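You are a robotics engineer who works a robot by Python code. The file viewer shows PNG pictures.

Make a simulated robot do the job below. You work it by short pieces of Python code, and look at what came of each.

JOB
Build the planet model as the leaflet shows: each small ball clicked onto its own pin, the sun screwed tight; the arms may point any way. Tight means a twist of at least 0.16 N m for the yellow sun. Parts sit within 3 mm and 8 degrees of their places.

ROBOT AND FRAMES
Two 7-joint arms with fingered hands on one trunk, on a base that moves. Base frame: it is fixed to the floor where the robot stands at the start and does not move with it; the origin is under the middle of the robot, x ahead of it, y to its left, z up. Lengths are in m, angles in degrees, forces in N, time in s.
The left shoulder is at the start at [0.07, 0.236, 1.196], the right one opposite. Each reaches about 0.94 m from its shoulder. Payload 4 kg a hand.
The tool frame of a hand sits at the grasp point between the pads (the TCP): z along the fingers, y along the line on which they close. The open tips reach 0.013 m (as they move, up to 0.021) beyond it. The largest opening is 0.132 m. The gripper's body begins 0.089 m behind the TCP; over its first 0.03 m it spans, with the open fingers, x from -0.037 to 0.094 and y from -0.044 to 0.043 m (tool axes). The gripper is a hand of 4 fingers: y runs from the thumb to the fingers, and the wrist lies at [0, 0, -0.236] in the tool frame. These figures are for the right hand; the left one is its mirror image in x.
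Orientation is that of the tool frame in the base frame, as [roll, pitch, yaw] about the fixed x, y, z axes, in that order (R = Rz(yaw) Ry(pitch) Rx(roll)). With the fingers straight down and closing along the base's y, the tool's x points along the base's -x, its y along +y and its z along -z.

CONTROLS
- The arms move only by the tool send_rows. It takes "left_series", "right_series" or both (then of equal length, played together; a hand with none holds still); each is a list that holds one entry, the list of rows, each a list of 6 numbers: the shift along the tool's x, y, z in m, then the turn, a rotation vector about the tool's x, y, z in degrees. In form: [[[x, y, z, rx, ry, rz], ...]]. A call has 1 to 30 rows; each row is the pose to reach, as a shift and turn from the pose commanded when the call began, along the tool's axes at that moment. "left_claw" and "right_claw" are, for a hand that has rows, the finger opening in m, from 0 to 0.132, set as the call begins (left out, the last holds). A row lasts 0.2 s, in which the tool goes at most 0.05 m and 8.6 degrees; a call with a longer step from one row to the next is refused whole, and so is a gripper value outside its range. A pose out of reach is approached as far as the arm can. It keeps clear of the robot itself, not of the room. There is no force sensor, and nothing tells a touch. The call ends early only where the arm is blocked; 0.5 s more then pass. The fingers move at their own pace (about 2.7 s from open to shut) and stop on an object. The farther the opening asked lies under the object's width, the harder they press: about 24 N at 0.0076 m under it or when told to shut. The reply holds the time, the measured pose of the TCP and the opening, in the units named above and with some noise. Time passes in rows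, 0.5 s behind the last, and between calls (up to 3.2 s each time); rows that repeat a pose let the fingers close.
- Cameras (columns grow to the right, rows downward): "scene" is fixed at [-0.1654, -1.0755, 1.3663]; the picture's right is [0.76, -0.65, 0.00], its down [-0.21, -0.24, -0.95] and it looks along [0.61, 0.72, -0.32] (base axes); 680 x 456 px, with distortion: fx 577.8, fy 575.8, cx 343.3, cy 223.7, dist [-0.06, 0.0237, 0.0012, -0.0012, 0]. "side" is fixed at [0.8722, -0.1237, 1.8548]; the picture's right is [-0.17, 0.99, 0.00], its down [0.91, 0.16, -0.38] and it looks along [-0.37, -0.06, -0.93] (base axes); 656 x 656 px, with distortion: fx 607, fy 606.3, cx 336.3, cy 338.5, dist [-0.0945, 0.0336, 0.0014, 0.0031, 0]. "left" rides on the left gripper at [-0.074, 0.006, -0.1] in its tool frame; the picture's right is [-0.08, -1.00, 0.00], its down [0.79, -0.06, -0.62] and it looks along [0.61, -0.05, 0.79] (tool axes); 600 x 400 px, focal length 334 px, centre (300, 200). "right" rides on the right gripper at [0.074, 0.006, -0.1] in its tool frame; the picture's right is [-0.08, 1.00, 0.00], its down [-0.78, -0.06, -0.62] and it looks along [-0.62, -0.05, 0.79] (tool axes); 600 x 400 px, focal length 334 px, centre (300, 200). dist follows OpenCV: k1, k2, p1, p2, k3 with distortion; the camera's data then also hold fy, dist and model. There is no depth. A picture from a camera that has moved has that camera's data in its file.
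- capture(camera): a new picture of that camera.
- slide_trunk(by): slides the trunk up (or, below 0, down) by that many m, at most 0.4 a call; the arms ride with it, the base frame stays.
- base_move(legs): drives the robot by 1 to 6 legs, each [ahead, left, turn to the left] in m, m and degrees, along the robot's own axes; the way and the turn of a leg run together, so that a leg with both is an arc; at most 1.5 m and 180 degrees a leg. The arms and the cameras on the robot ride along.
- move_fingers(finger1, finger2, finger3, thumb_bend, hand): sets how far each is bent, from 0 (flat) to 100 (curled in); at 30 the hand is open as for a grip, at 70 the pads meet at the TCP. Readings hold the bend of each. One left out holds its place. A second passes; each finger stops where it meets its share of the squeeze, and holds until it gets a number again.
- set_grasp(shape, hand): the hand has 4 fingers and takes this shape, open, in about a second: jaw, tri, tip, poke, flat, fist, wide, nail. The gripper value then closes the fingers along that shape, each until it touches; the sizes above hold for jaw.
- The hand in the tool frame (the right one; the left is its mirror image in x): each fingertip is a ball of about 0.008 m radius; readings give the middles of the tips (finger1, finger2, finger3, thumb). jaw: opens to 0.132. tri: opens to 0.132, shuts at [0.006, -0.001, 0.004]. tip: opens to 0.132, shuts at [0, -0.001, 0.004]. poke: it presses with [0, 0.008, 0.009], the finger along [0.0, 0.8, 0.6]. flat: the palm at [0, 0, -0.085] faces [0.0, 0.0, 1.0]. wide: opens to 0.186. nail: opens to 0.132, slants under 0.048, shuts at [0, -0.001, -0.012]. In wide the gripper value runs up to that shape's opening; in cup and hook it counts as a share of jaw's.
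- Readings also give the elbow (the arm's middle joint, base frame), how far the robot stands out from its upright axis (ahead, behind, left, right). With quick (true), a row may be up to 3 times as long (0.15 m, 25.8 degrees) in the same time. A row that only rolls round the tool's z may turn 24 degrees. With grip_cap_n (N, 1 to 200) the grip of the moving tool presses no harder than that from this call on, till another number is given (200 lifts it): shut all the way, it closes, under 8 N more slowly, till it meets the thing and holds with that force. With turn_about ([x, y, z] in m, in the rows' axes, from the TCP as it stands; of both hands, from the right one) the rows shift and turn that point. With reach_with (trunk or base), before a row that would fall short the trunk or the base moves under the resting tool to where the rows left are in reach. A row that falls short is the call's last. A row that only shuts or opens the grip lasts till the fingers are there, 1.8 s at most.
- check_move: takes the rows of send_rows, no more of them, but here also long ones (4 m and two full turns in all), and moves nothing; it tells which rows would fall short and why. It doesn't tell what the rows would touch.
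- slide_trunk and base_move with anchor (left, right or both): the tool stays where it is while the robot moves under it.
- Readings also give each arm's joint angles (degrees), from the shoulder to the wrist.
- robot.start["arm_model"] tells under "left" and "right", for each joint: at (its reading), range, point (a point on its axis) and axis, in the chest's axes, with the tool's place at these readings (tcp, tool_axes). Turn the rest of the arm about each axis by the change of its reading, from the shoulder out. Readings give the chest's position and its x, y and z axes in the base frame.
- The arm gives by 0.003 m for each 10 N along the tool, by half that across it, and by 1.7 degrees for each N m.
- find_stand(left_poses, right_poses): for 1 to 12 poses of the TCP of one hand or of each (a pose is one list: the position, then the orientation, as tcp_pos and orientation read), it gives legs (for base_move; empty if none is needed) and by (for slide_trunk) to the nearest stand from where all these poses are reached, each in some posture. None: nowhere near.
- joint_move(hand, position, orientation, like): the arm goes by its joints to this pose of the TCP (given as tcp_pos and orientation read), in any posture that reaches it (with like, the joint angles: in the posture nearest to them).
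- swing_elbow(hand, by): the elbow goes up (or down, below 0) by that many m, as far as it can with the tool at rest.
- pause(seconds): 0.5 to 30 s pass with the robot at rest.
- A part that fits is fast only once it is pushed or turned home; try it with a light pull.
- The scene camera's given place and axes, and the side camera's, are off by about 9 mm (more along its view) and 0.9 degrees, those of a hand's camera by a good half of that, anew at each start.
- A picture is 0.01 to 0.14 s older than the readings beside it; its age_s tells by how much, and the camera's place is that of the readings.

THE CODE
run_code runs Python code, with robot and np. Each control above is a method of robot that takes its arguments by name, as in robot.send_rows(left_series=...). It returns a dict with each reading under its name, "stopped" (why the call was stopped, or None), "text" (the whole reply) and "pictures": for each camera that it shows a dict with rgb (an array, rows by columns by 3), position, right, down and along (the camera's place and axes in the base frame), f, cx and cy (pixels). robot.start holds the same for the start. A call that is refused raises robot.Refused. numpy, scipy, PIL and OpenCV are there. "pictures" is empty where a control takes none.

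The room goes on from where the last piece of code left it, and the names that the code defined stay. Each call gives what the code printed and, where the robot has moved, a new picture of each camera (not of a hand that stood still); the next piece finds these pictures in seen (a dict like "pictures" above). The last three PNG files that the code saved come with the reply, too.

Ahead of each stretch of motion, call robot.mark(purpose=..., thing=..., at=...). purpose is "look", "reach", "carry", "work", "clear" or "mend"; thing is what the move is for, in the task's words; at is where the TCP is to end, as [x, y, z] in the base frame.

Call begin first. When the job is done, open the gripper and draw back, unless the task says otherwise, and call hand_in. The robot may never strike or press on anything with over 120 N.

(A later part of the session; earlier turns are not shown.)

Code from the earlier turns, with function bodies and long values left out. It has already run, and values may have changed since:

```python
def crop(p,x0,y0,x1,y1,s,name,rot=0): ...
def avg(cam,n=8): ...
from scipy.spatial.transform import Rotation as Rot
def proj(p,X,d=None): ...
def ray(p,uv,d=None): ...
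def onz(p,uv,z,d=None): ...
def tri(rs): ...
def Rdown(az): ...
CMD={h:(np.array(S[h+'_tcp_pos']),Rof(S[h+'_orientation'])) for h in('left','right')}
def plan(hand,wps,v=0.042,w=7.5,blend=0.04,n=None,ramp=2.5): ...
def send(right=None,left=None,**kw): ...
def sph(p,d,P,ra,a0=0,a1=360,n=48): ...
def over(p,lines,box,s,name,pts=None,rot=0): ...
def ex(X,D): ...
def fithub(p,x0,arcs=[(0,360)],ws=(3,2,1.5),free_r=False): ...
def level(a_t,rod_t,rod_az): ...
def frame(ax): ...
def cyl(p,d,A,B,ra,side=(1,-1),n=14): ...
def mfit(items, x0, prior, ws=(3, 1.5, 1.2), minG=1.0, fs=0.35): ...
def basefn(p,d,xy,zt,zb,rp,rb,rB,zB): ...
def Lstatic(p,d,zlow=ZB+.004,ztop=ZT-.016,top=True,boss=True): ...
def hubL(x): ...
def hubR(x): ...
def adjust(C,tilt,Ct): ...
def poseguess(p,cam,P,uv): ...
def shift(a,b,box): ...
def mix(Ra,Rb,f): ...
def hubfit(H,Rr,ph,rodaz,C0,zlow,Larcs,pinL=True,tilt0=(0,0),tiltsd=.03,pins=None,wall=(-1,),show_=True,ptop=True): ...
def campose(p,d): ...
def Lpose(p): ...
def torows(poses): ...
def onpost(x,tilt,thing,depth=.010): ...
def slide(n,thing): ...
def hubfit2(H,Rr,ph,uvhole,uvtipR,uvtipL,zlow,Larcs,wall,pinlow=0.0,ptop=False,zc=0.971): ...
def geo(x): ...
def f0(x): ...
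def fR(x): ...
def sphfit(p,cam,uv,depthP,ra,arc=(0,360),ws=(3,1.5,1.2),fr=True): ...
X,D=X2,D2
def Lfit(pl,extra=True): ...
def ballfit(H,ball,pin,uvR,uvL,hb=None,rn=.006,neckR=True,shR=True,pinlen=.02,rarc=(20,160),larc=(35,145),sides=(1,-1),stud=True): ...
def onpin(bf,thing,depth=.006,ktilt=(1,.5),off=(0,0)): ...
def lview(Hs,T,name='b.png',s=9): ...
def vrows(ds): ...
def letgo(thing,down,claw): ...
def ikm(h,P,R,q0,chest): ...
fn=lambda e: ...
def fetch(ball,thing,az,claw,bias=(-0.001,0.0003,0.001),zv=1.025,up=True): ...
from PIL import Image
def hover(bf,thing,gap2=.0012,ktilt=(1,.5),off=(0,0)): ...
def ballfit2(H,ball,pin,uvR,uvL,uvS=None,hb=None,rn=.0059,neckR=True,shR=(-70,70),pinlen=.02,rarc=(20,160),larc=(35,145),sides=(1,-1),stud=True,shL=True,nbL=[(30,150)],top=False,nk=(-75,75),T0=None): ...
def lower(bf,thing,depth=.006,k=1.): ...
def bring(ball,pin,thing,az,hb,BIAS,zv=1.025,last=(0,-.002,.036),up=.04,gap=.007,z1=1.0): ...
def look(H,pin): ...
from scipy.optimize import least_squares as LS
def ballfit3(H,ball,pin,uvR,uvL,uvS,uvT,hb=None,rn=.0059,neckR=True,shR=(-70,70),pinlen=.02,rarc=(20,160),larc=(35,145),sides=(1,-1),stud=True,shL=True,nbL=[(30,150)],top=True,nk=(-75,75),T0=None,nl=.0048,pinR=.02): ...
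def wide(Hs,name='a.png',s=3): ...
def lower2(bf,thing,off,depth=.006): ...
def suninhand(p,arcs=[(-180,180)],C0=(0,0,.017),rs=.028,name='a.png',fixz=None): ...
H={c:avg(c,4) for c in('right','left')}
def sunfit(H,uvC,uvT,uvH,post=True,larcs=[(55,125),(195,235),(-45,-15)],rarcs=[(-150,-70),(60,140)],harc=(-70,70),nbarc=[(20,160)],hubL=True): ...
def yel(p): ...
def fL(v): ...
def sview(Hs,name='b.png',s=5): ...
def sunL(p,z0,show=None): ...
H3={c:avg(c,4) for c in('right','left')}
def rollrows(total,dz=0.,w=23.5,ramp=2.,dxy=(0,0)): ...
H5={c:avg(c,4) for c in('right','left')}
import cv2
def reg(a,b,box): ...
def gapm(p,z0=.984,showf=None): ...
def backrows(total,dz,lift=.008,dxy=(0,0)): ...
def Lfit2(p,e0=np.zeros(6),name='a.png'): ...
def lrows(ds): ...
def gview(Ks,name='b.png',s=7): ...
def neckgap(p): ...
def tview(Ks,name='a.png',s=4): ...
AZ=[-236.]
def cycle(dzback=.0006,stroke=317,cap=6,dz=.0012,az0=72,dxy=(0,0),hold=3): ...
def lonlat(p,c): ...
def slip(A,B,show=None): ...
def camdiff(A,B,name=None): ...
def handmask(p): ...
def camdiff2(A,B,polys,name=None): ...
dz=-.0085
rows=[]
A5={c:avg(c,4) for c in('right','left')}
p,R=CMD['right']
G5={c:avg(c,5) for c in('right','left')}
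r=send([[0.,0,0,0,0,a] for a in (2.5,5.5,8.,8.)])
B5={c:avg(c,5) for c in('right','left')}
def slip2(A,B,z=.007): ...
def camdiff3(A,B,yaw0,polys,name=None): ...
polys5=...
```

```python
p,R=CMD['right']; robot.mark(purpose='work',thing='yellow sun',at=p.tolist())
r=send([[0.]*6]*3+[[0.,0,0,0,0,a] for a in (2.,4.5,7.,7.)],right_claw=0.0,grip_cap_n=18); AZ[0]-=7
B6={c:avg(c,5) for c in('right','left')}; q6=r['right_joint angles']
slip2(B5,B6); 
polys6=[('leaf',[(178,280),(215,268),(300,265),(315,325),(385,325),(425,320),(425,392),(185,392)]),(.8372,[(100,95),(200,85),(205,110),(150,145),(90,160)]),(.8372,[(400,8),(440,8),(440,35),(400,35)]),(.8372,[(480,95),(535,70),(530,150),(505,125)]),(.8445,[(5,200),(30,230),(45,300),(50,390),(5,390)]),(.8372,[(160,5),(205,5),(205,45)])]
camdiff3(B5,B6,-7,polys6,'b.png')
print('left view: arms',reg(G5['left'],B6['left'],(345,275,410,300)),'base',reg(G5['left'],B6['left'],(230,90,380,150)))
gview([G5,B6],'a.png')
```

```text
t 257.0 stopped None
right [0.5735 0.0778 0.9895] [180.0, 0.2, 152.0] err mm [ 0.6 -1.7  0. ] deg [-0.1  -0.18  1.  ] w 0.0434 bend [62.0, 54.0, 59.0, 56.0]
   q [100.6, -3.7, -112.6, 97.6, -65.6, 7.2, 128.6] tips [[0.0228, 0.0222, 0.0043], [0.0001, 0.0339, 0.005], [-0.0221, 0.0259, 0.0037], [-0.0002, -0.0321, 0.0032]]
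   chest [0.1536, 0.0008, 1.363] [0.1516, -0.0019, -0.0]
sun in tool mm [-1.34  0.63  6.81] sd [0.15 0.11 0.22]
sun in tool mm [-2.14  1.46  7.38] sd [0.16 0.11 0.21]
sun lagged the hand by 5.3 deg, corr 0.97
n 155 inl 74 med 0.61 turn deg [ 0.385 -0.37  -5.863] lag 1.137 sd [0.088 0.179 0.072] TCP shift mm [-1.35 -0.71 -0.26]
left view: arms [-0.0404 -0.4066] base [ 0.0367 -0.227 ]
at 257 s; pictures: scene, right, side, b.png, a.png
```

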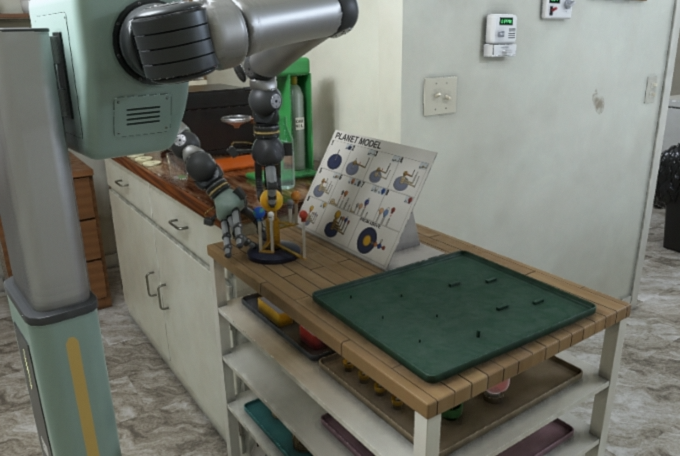

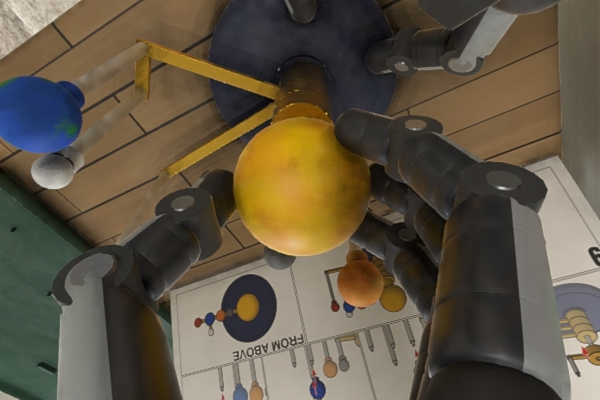

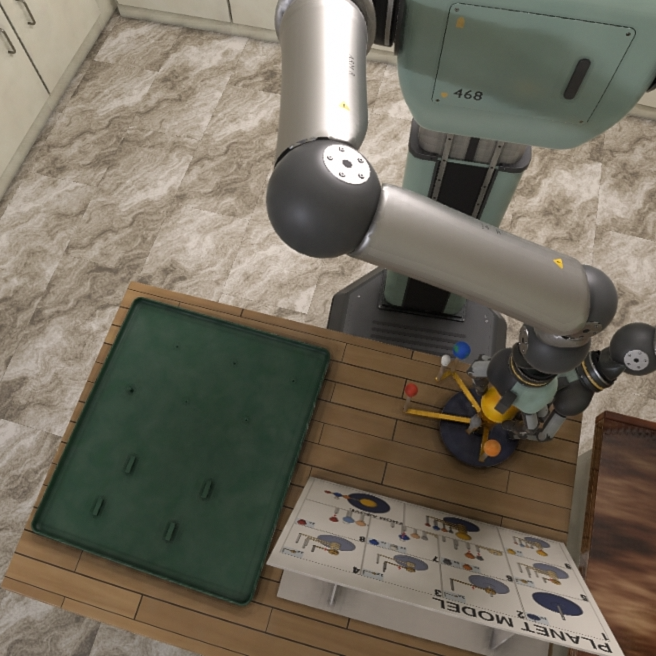

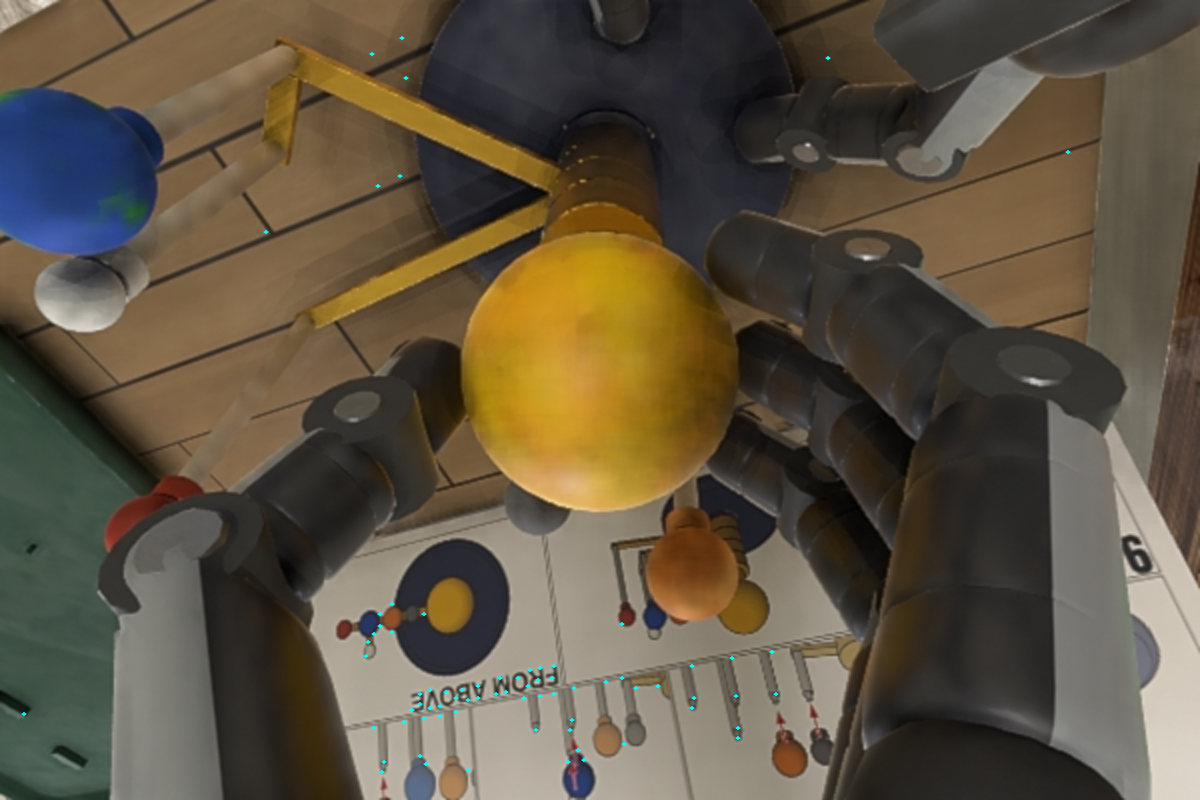

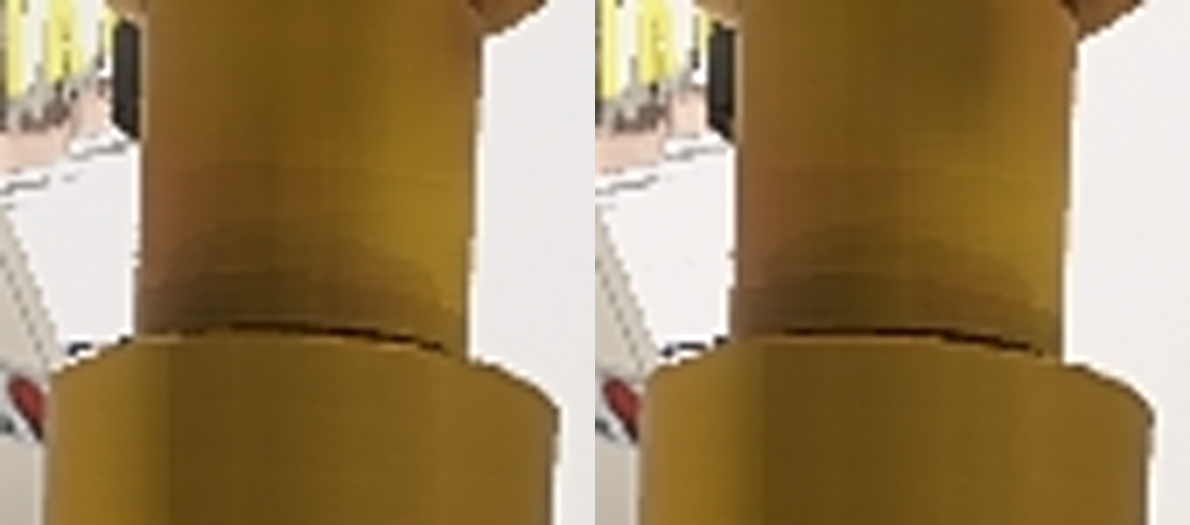

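```python
p,R=CMD['right']; robot.mark(purpose='clear',thing='yellow sun',at=p.tolist())
r=send([[0.]*6],right_claw=.066)
O6={c:avg(c,5) for c in('right','left')}
print('j7 loaded/free',q6[-1],r['right_joint angles'][-1])
polys7=[('leaf',[(185,295),(250,278),(330,275),(335,320),(420,320),(420,392),(190,392)]),(.8372,[(90,100),(205,85),(150,145),(90,170)]),(.8372,[(400,8),(420,8),(420,30),(400,30)]),(.8372,[(490,80),(550,40),(550,140),(515,130)]),(.8445,[(5,185),(40,225),(40,300),(45,390),(5,390)]),(0.,[(4,4),(50,4),(4,35)])]
w=camdiff2(B6,O6,polys7); print('twist N m',-w[2]/1.7)
slip2(B6,O6)
gview([B6,O6],'a.png')
# are the small balls' necks concentric with their rods? (from pictures already taken)
def centres(p,u0,vs,hw):
    a=np.asarray(p['rgb'],float).mean(2); out=[]
    for v in vs:
        x=np.arange(int(u0(v))-hw,int(u0(v))+hw+1); g=a[v,x]; bgl,bgr=np.median(g[:2]),np.median(g[-2:]); gr=np.gradient(g)
        i=np.argmin(gr[:hw]); j=hw+np.argmax(gr[hw:])
        def cen(k,s):
            k0,k1=max(k-1,0),min(k+2,len(gr)); w=np.clip(s*gr[k0:k1],0,None); return (w*x[k0:k1]).sum()/w.sum()
        out.append((v,cen(i,-1),cen(j,1)))
    return np.array(out)
Image.fromarray(np.hstack([over(q['left'],[],(205,195,265,260),8,None,rot=2) for q in (H,H3,H5)])).save('b.png')
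```

```text
t 258.7 stopped None
right [0.5749 0.0781 0.9894] [180.0, 0.2, 151.0] err mm [ 2.  -1.4 -0.1] deg [-0.1  -0.17  0.  ] w 0.0662 bend [50.0, 50.0, 50.0, 50.0]
   q [100.5, -3.8, -112.5, 97.1, -65.9, 7.3, 129.4] tips [[0.023, 0.0401, 0.0051], [0.0001, 0.0416, 0.0048], [-0.0229, 0.0409, 0.0053], [-0.0004, -0.0424, 0.0025]]
   chest [0.1546, 0.0026, 1.3638] [0.1517, -0.0019, -0.0]
j7 loaded/free 128.6 129.4
n 132 inl 68 med 0.23 turn deg [ 0.042  0.098 -1.153] sd [0.019 0.021 0.026] cam shift mm [2.56 1.72 0.47]
twist N m 0.6781348654764475
sun in tool mm [-2.14  1.46  7.38] sd [0.16 0.11 0.21]
sun in tool mm [-0.86 -0.47  7.28] sd [0.14 0.11 0.2 ]
sun lagged the hand by 1.4 deg, corr 0.96
at 259 s; pictures: scene, right, side, a.png, b.png
```

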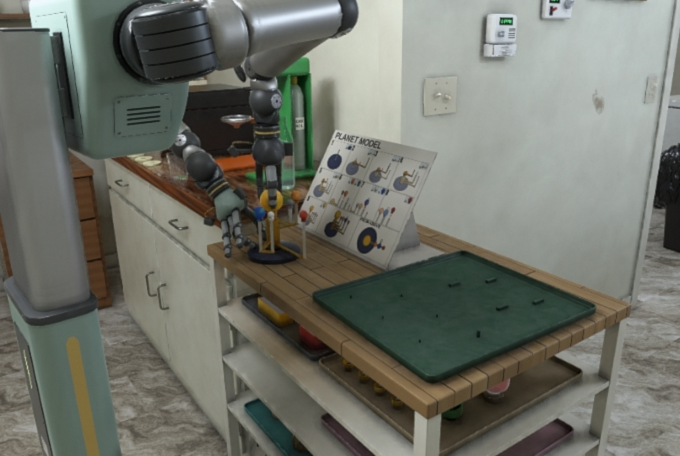

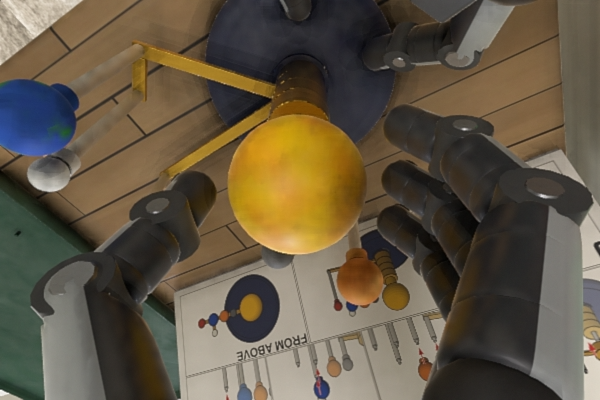

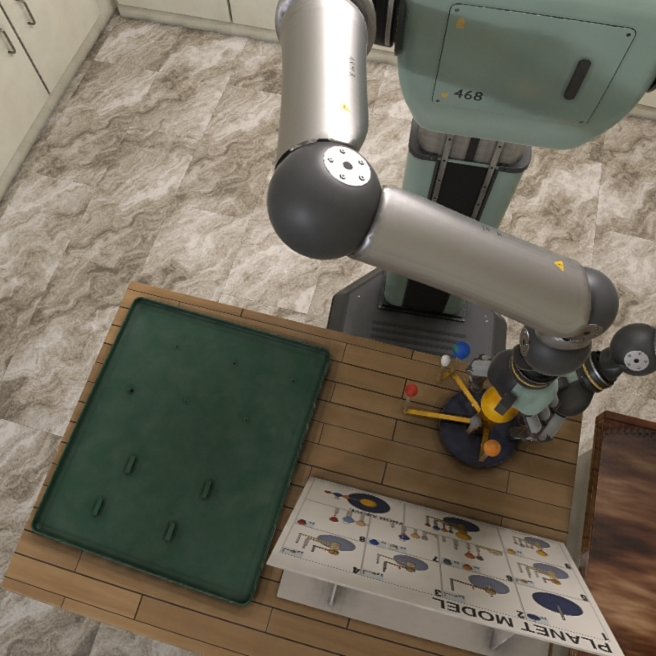

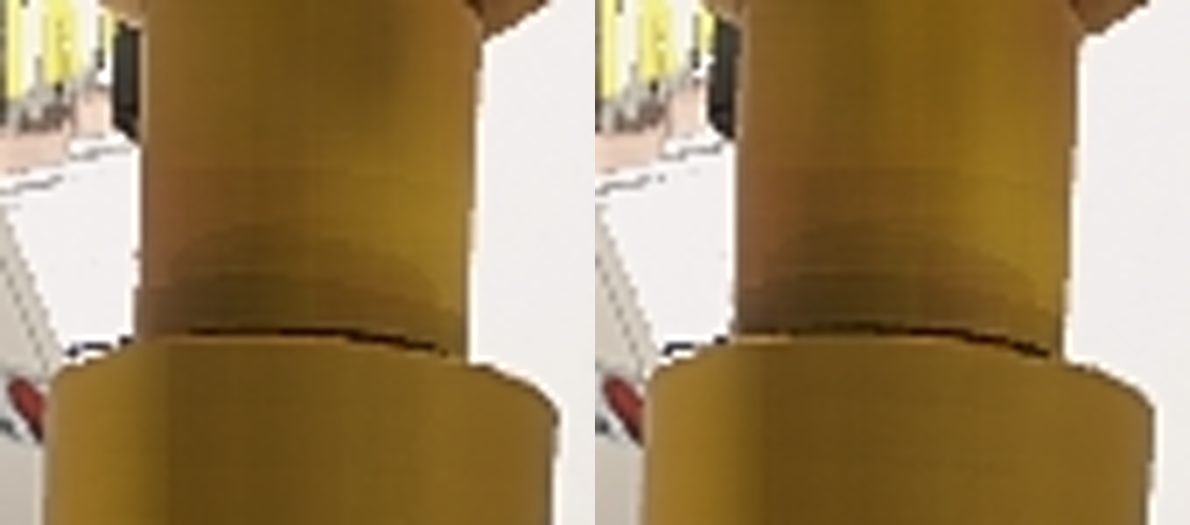

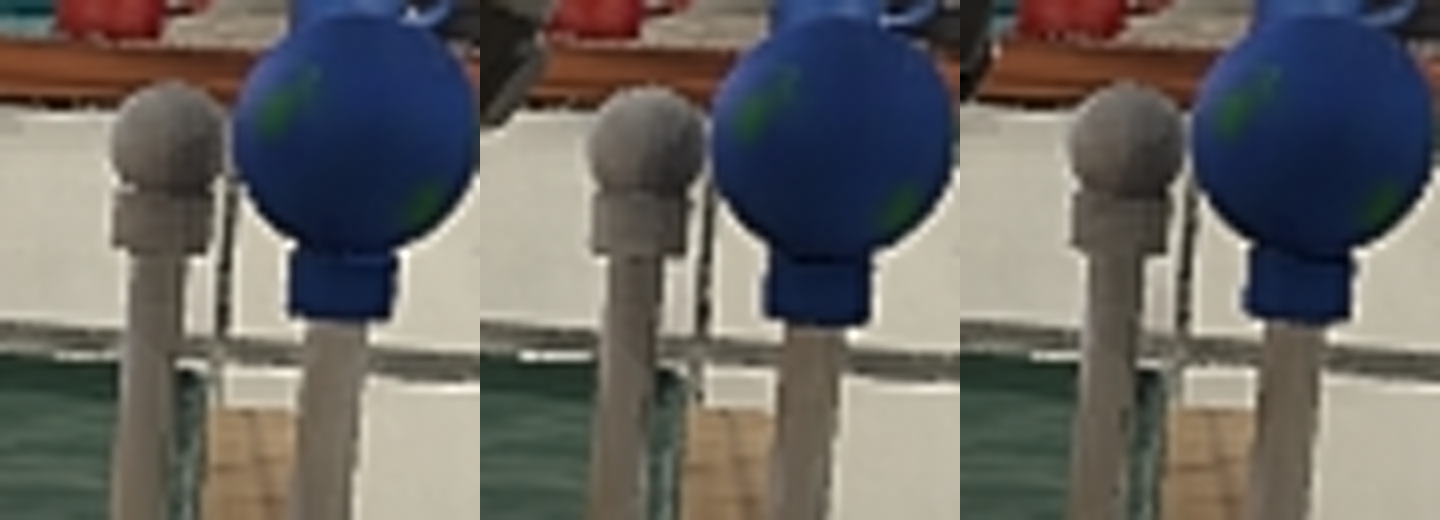

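```python
import inspect
print(CMD)
from PIL import Image
ims={}
for c in ('scene','side','left','right'):
    r=robot.capture(camera=c)
    ims[c]=r['pictures'][c]
print(r['text'][:2000])
Image.fromarray(ims['left']['rgb']).resize((1200,800),Image.LANCZOS).save('l.png')
Image.fromarray(ims['right']['rgb']).resize((1200,800),Image.LANCZOS).save('r.png')
Image.fromarray(ims['side']['rgb']).resize((1312,1312),Image.LANCZOS).save('s.png')
```

```text
{'left': (array([0.5537, 0.1201, 0.8668]), array([[ 0.3596, -0.8829,  0.3018],
       [-0.6764, -0.4695, -0.5675],
       [ 0.6428, -0.    , -0.766 ]])), 'right': (array([0.5729, 0.0795, 0.9895]), array([[-0.8746,  0.4848, -0.    ],
       [ 0.4848,  0.8746,  0.    ],
       [ 0.    , -0.    , -1.    ]]))}
taken
at 259 s; pictures: l.png, r.png, s.png
```

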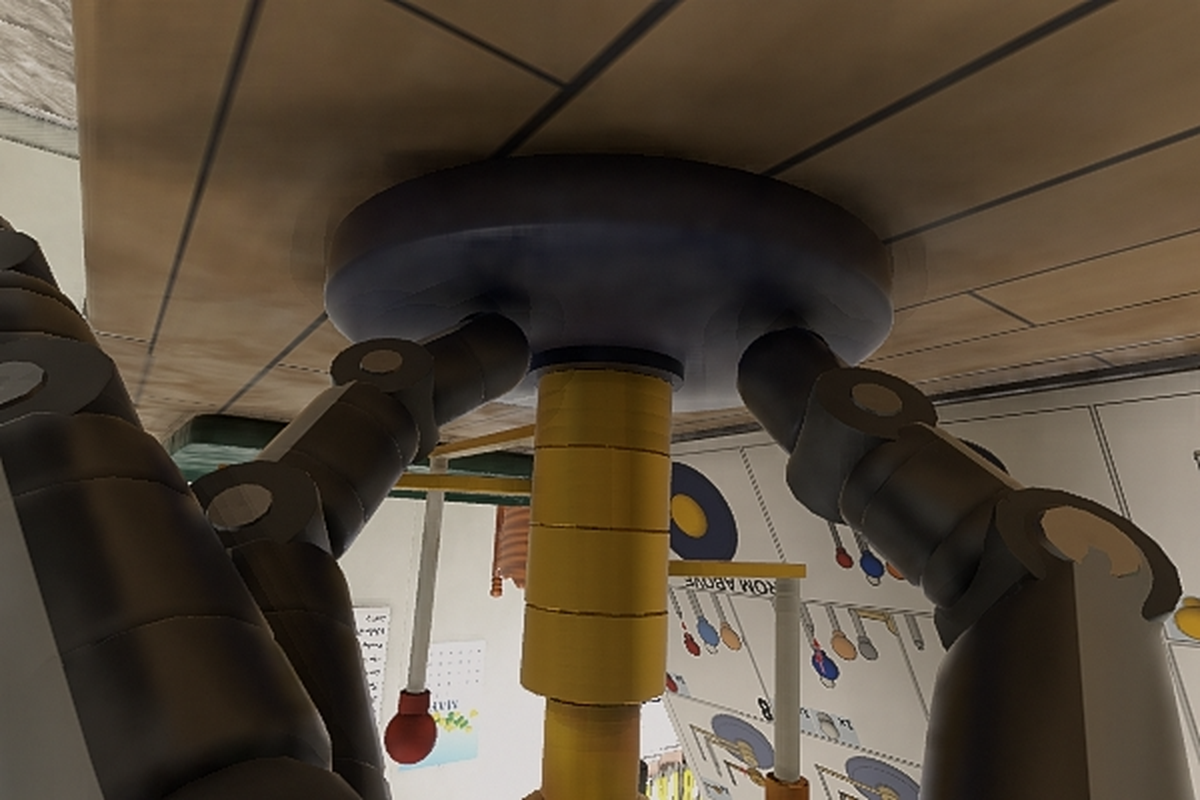

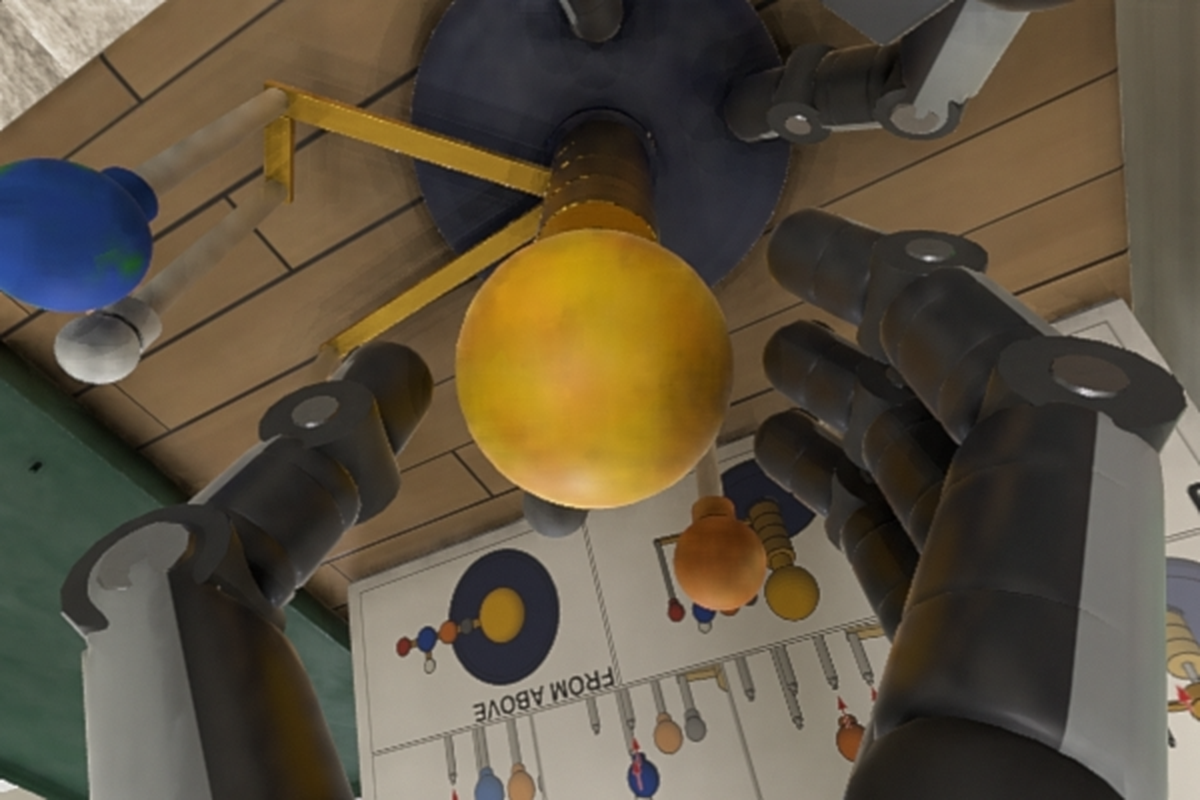

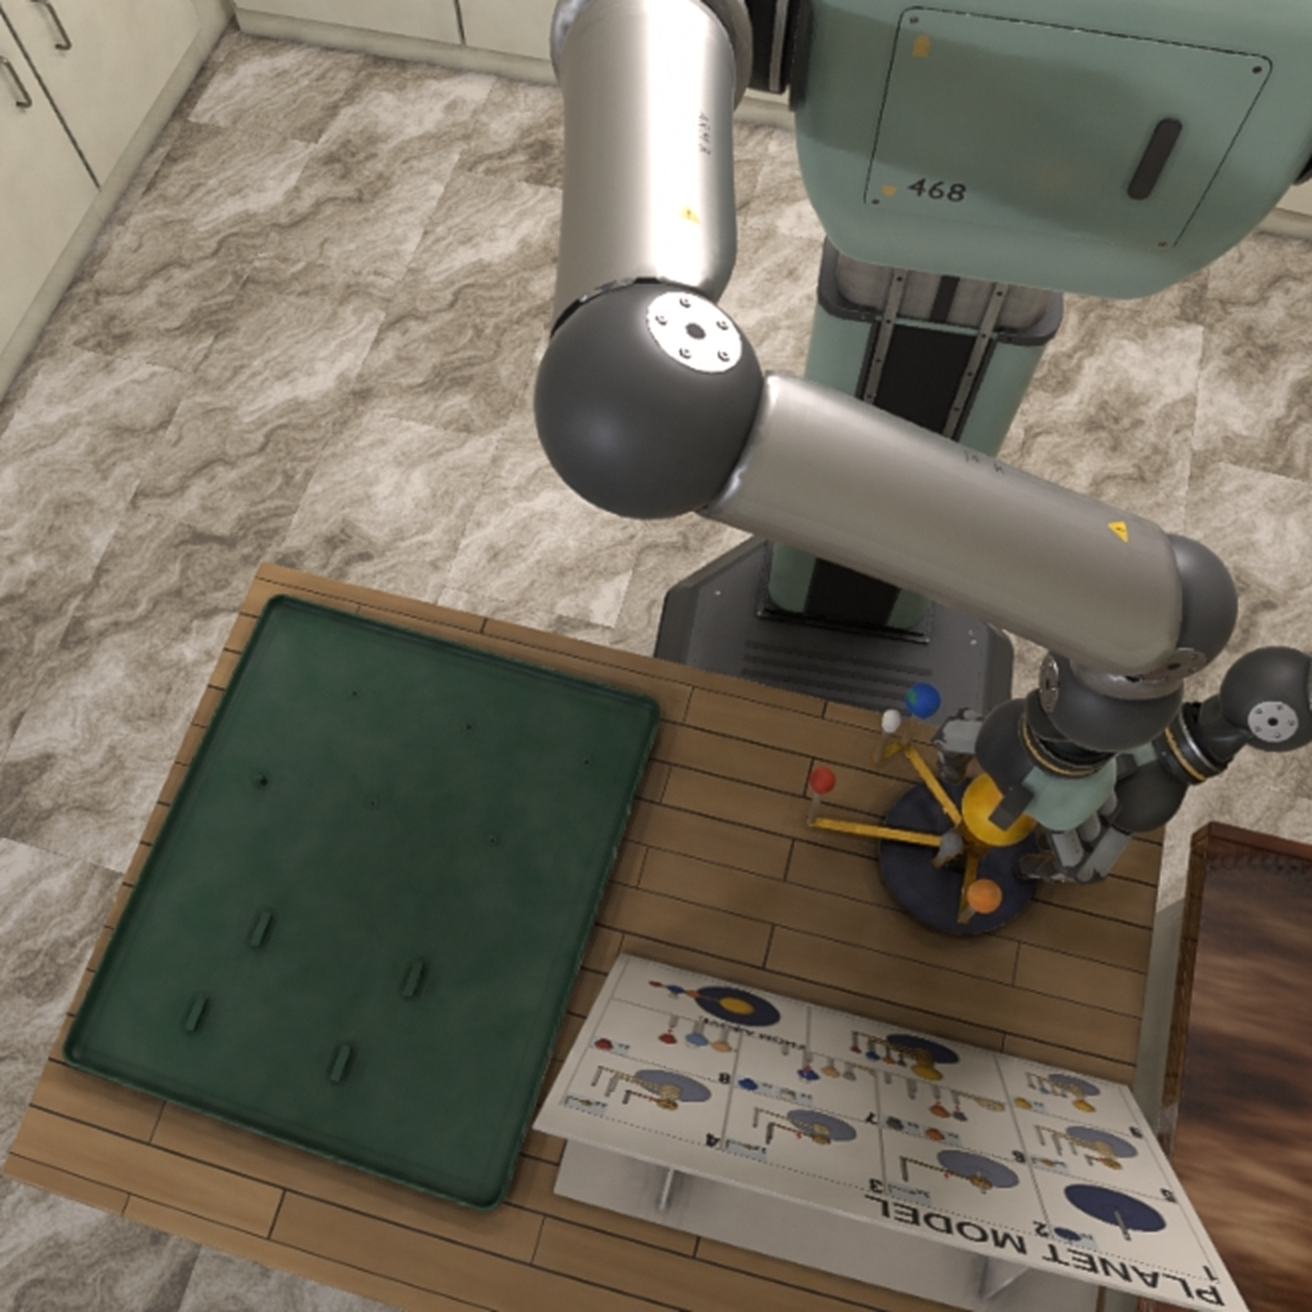

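```python
Z0={c:avg(c,6) for c in('right','side','scene')}
print(D)
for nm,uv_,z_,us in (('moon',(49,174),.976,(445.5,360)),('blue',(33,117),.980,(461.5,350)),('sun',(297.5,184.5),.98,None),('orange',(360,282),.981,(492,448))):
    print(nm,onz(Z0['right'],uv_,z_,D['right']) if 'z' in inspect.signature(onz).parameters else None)
```

```text
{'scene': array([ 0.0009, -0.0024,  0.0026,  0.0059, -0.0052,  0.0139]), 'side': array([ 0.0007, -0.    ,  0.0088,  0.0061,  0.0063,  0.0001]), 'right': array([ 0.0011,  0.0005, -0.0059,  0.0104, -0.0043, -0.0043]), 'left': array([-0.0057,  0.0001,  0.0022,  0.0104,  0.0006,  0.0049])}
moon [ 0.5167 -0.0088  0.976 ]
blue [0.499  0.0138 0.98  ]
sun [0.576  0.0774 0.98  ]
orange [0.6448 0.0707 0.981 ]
at 259 s; pictures: none, as the robot has not moved
```

```python
for nm,us,z_ in (('moon',(445.5,360),.976),('blue',(461.5,350),.980),('orange',(492,448),.981),('red',(411,390),.975)):
    print(nm,onz(Z0['side'],us,z_,D['side']))
p,R=CMD['right']
CB=np.array([.0028,-.0017,0])      # seen place minus commanded place
MO=np.array([.5172,-.0062,.976]); BL=np.array([.4998,.016,.980])
F1=np.array([.023,.010,.005])
Ph=MO+[0,0,.0072+.008+.010]-R@F1-CB
print('hover',Ph)
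robot.mark(purpose='clear',thing='yellow sun',at=(p+[0,0,.045]).tolist())
r=send(vrows([.012,.032,.045]))
p,R=CMD['right']
rows=plan('right',[(Ph+[0,0,.03],R),(Ph,R)],v=.03,blend=.03,ramp=2.5)
print(len(rows),np.round([p+R@np.array(q[:3]) for q in rows],3))
t=robot.check_move(right_series=[rows])['text']; print(t.split('\n')[0]); assert t.startswith('every')
robot.mark(purpose='reach',thing='light grey ball',at=Ph.tolist())
r=send(rows,right_claw=.005,grip_cap_n=200)
Z1={c:avg(c,5) for c in('right','side','scene')}
crop(Z1['right'],200,60,440,240,5,'a.png')
u=proj(Z1['scene'],MO,D['scene'])[0].astype(int); crop(Z1['scene'],u[0]-45,u[1]-45,u[0]+55,u[1]+55,9,'b.png')
```

```text
moon [ 0.5173 -0.0077  0.976 ]
blue [0.4984 0.0146 0.98  ]
orange [0.6439 0.0721 0.981 ]
red [ 0.5738 -0.0542  0.975 ]
hover [ 0.5297 -0.0244  1.0062]
t 259.8 stopped None
right [0.5737 0.0785 1.0331] [180.0, 0.2, 151.0] err mm [ 0.8 -1.  -1.4] deg [-0.1  -0.17  0.  ] w 0.0661 bend [50.0, 50.0, 50.0, 50.0]
   q [105.3, -2.5, -109.0, 99.7, -68.3, 11.6, 130.8] tips [[0.023, 0.0401, 0.0051], [0.0001, 0.0416, 0.0048], [-0.0229, 0.0409, 0.0053], [-0.0004, -0.0424, 0.0025]]
   chest [0.1538, 0.0019, 1.363] [0.1516, -0.0019, -0.0]
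7 [[ 0.571  0.074  1.035]
 [ 0.564  0.058  1.035]
 [ 0.553  0.031  1.035]
 [ 0.541  0.004  1.036]
 [ 0.531 -0.022  1.029]
 [ 0.53  -0.024  1.012]
 [ 0.53  -0.024  1.006]]
every row is in reach
t 261.7 stopped None
right [ 0.5304 -0.0257  1.0045] [-179.9, 0.2, 151.0] err mm [ 0.7 -1.3 -1.7] deg [-0.18 -0.13 -0.  ] w 0.0055 bend [70.0, 69.0, 69.0, 69.0]
   q [103.2, 12.7, -112.6, 120.2, -66.9, 1.4, 134.2] tips [[0.0231, 0.0071, 0.0049], [-0.0005, 0.0106, 0.0042], [-0.0218, 0.0089, 0.0048], [-0.0004, -0.0092, 0.0027]]
   chest [0.1546, 0.0009, 1.3619] [0.1516, -0.0019, -0.0]
at 262 s; pictures: scene, right, side, a.png, b.png
```

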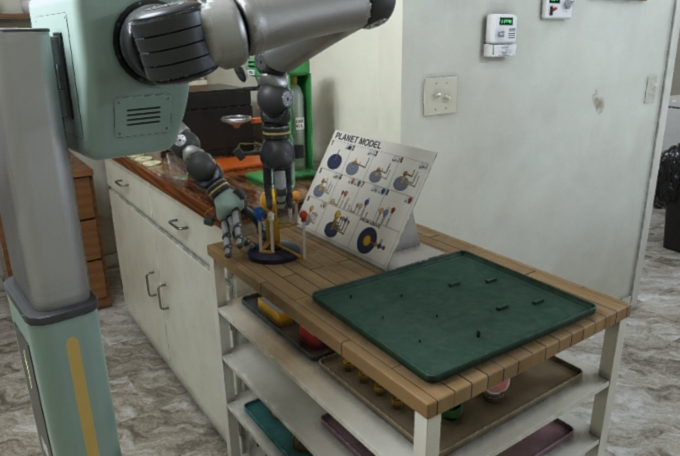

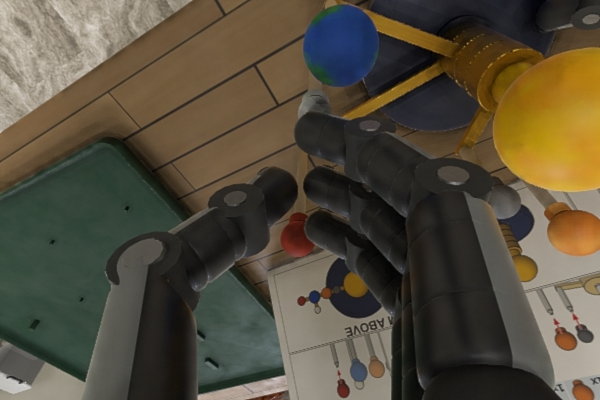

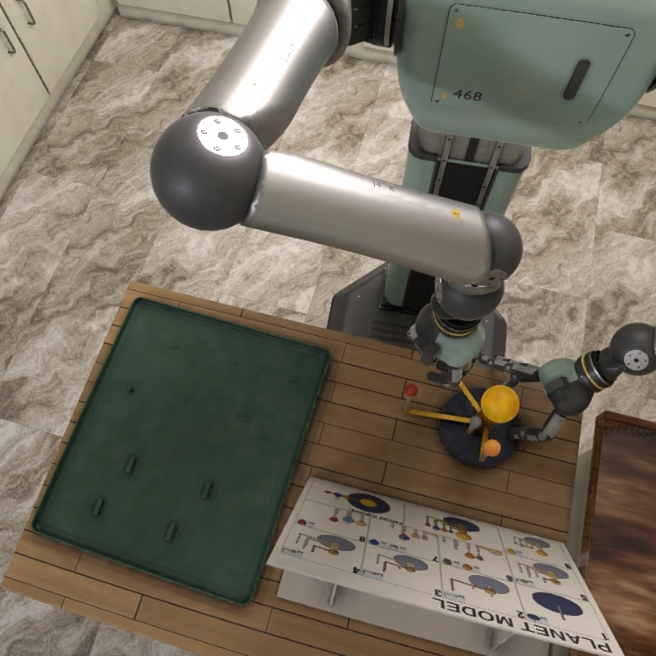

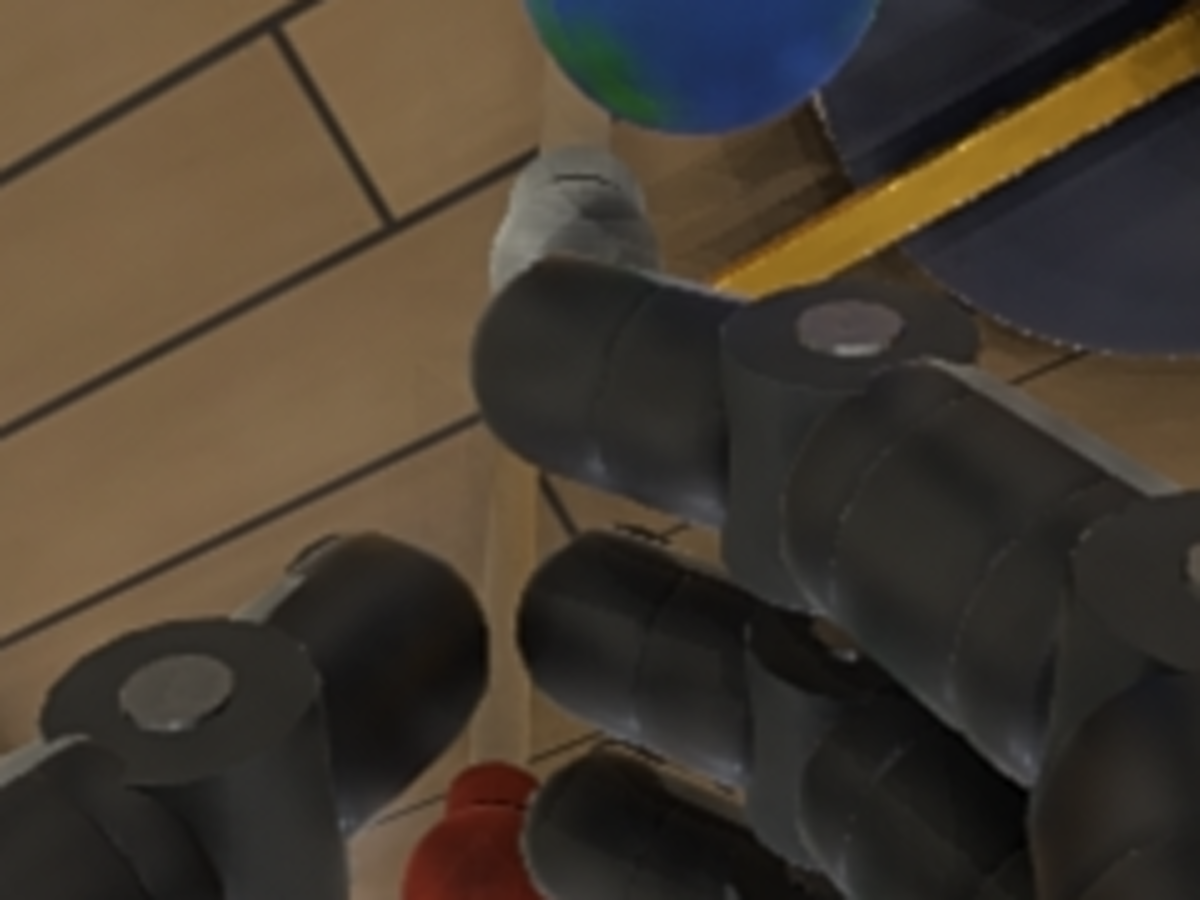

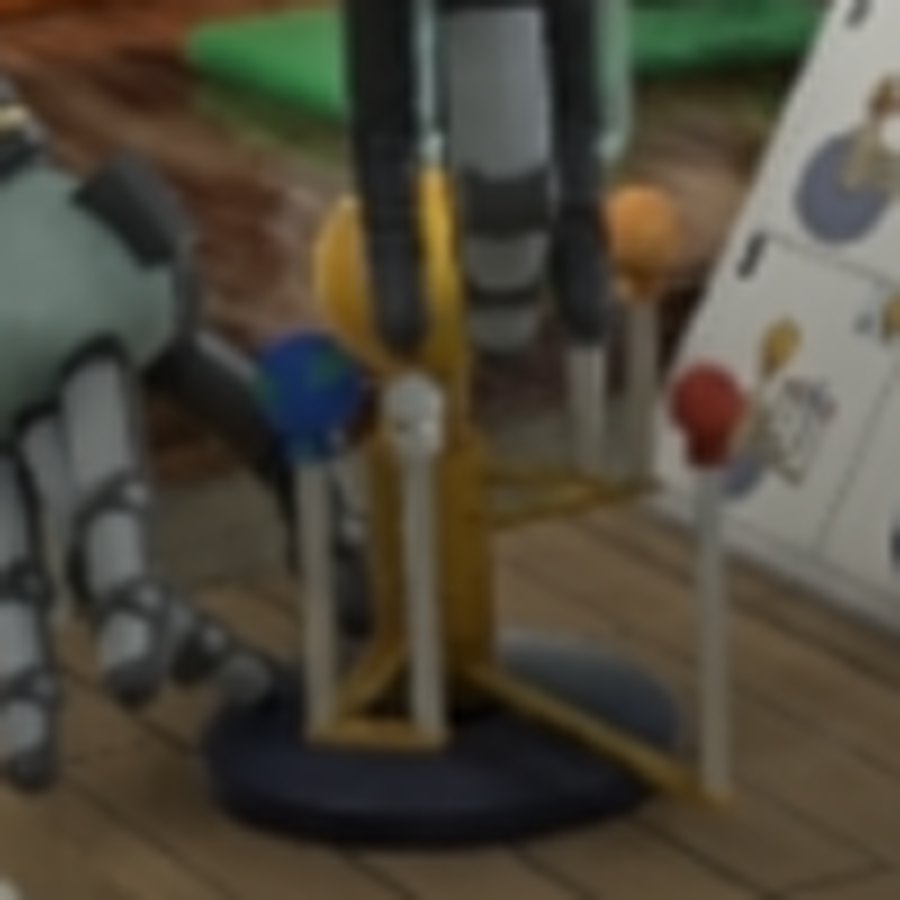

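```python
pR=Z1['right']; pS=Z1['scene']
u=proj(pS,MO,D['scene'])[0].astype(int); o=np.array([u[0]-45,u[1]-45])
sF=o+np.array([401,320])/9; sM=o+np.array([413,402])/9; sB=o+np.array([311,382])/9
p,R=CMD['right']; Pt=np.array(r['right_tcp_pos']); Ft=Pt+R@np.array(r['right_fingertips'][0])
print('tip',Ft,'proj',proj(pR,Ft,D['right']),proj(pS,Ft,D['scene']),sF)
Fq=tri([ray(pR,(316,131),D['right']),ray(pS,sF,D['scene'])])
Mq=tri([ray(pR,(315,113.5),D['right']),ray(pS,sM,D['scene'])])
Bq=tri([ray(pR,(341.5,45.5),D['right']),ray(pS,sB,D['scene'])])
print(Fq,Mq,Bq,'moon-tip',(Mq-Fq)*1000,'blue-moon',(Bq-Mq)*1000)
over(pR,[sph(pR,D['right'],Fq,.008),sph(pR,D['right'],Mq,.0072),sph(pR,D['right'],Bq,.0134)],(270,0,400,170),6,'a.png')
# steady reading of the hand with no load
def hread(n=12):
    ps=[robot.capture(camera='right')['pictures']['right'] for i in range(n)]
    return np.mean([q['position'] for q in ps],0),np.std([q['position'] for q in ps],0)
h0,s0=hread(); C0cmd=CMD['right'][0].copy(); print(h0,s0)
```

```text
tip [ 0.5136 -0.0083  0.9996] proj [[313.8896 131.5726]] [[269.1613 205.68  ]] [269.5556 205.5556]
[ 0.5145 -0.0078  0.9994] [ 0.5165 -0.0089  0.9778] [0.4993 0.0127 0.9816] moon-tip [  1.9947  -1.0159 -21.6046] blue-moon [-17.1535  21.5297   3.8517]
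[0.4691 0.0148 1.1031] [0. 0. 0.]
at 262 s; pictures: a.png
```

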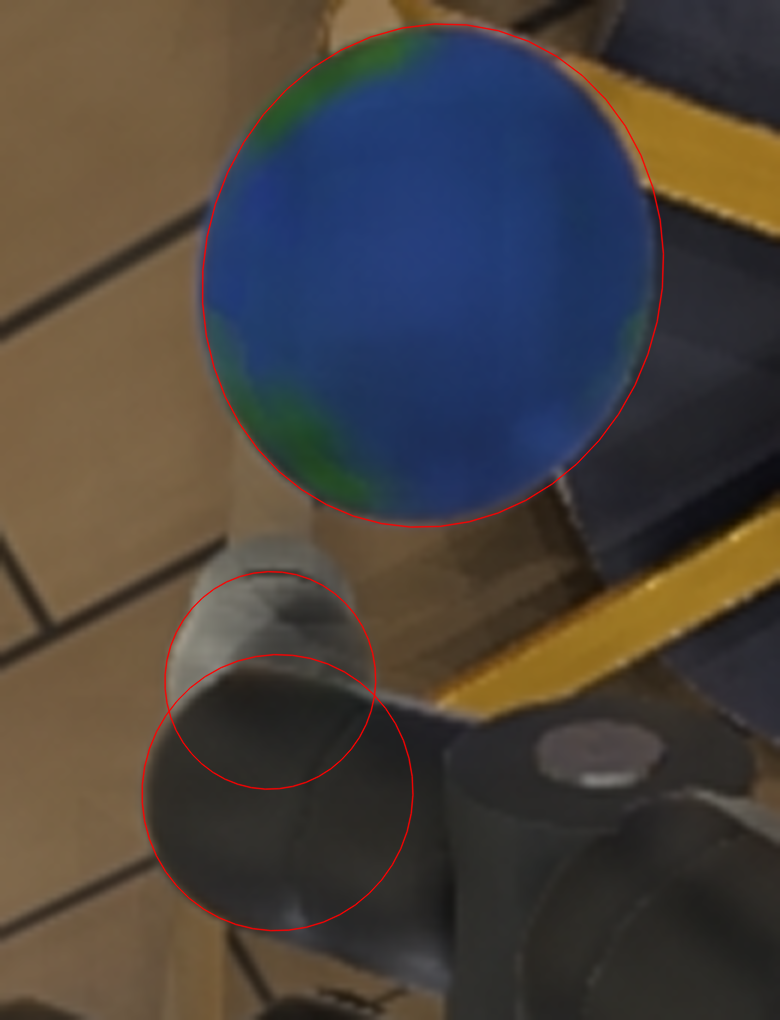

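```python
p,R=CMD['right']; uo=np.array([-.57,-.82,0]); xy=np.array([.0024,-.0013,0])
poses=[(p+xy+[0,0,-.004],R),(p+xy+[0,0,-.0075],R),(p+xy+uo*.0007+[0,0,-.0105],R),(p+xy+uo*.0015+[0,0,-.0128],R)]
robot.mark(purpose='work',thing='light grey ball',at=poses[-1][0].tolist())
r=send(torows(poses))
Z2={c:avg(c,5) for c in('right','side','scene','left')}
print('cam moved',(Z2['right']['position']-Z1['right']['position'])*1000,'cmd',(CMD['right'][0]-C0cmd)*1000, r['left_tcp_pos'])
Image.fromarray(np.hstack([over(z['right'],[],(270,0,400,170),5,None) for z in (Z1,Z2)])).save('a.png')
u=proj(Z1['scene'],MO,D['scene'])[0].astype(int)
Image.fromarray(np.hstack([over(z['scene'],[],(u[0]-30,u[1]-30,u[0]+45,u[1]+55),9,None) for z in (Z1,Z2)])).save('b.png')
```

```text
t 263.0 stopped None
right [ 0.5334 -0.0257  0.9959] [179.7, -0.1, 151.0] err mm [2.2 1.2 2.5] deg [ 0.31 -0.06 -0.  ] w 0.0055 bend [71.0, 68.0, 69.0, 69.0]
   q [102.1, 12.9, -113.3, 119.2, -66.2, 0.4, 132.9] tips [[0.0223, 0.0071, 0.0026], [0.0001, 0.0106, 0.005], [-0.0234, 0.0104, 0.005], [-0.0004, -0.0125, 0.0041]]
   chest [0.1538, 0.0022, 1.3633] [0.1516, -0.0019, -0.0]
cam moved [ 1.32 -1.32 -6.84] cmd [  1.545  -2.53  -12.8  ] [0.5557, 0.1201, 0.8718]
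at 264 s; pictures: scene, right, side, a.png, b.png
```

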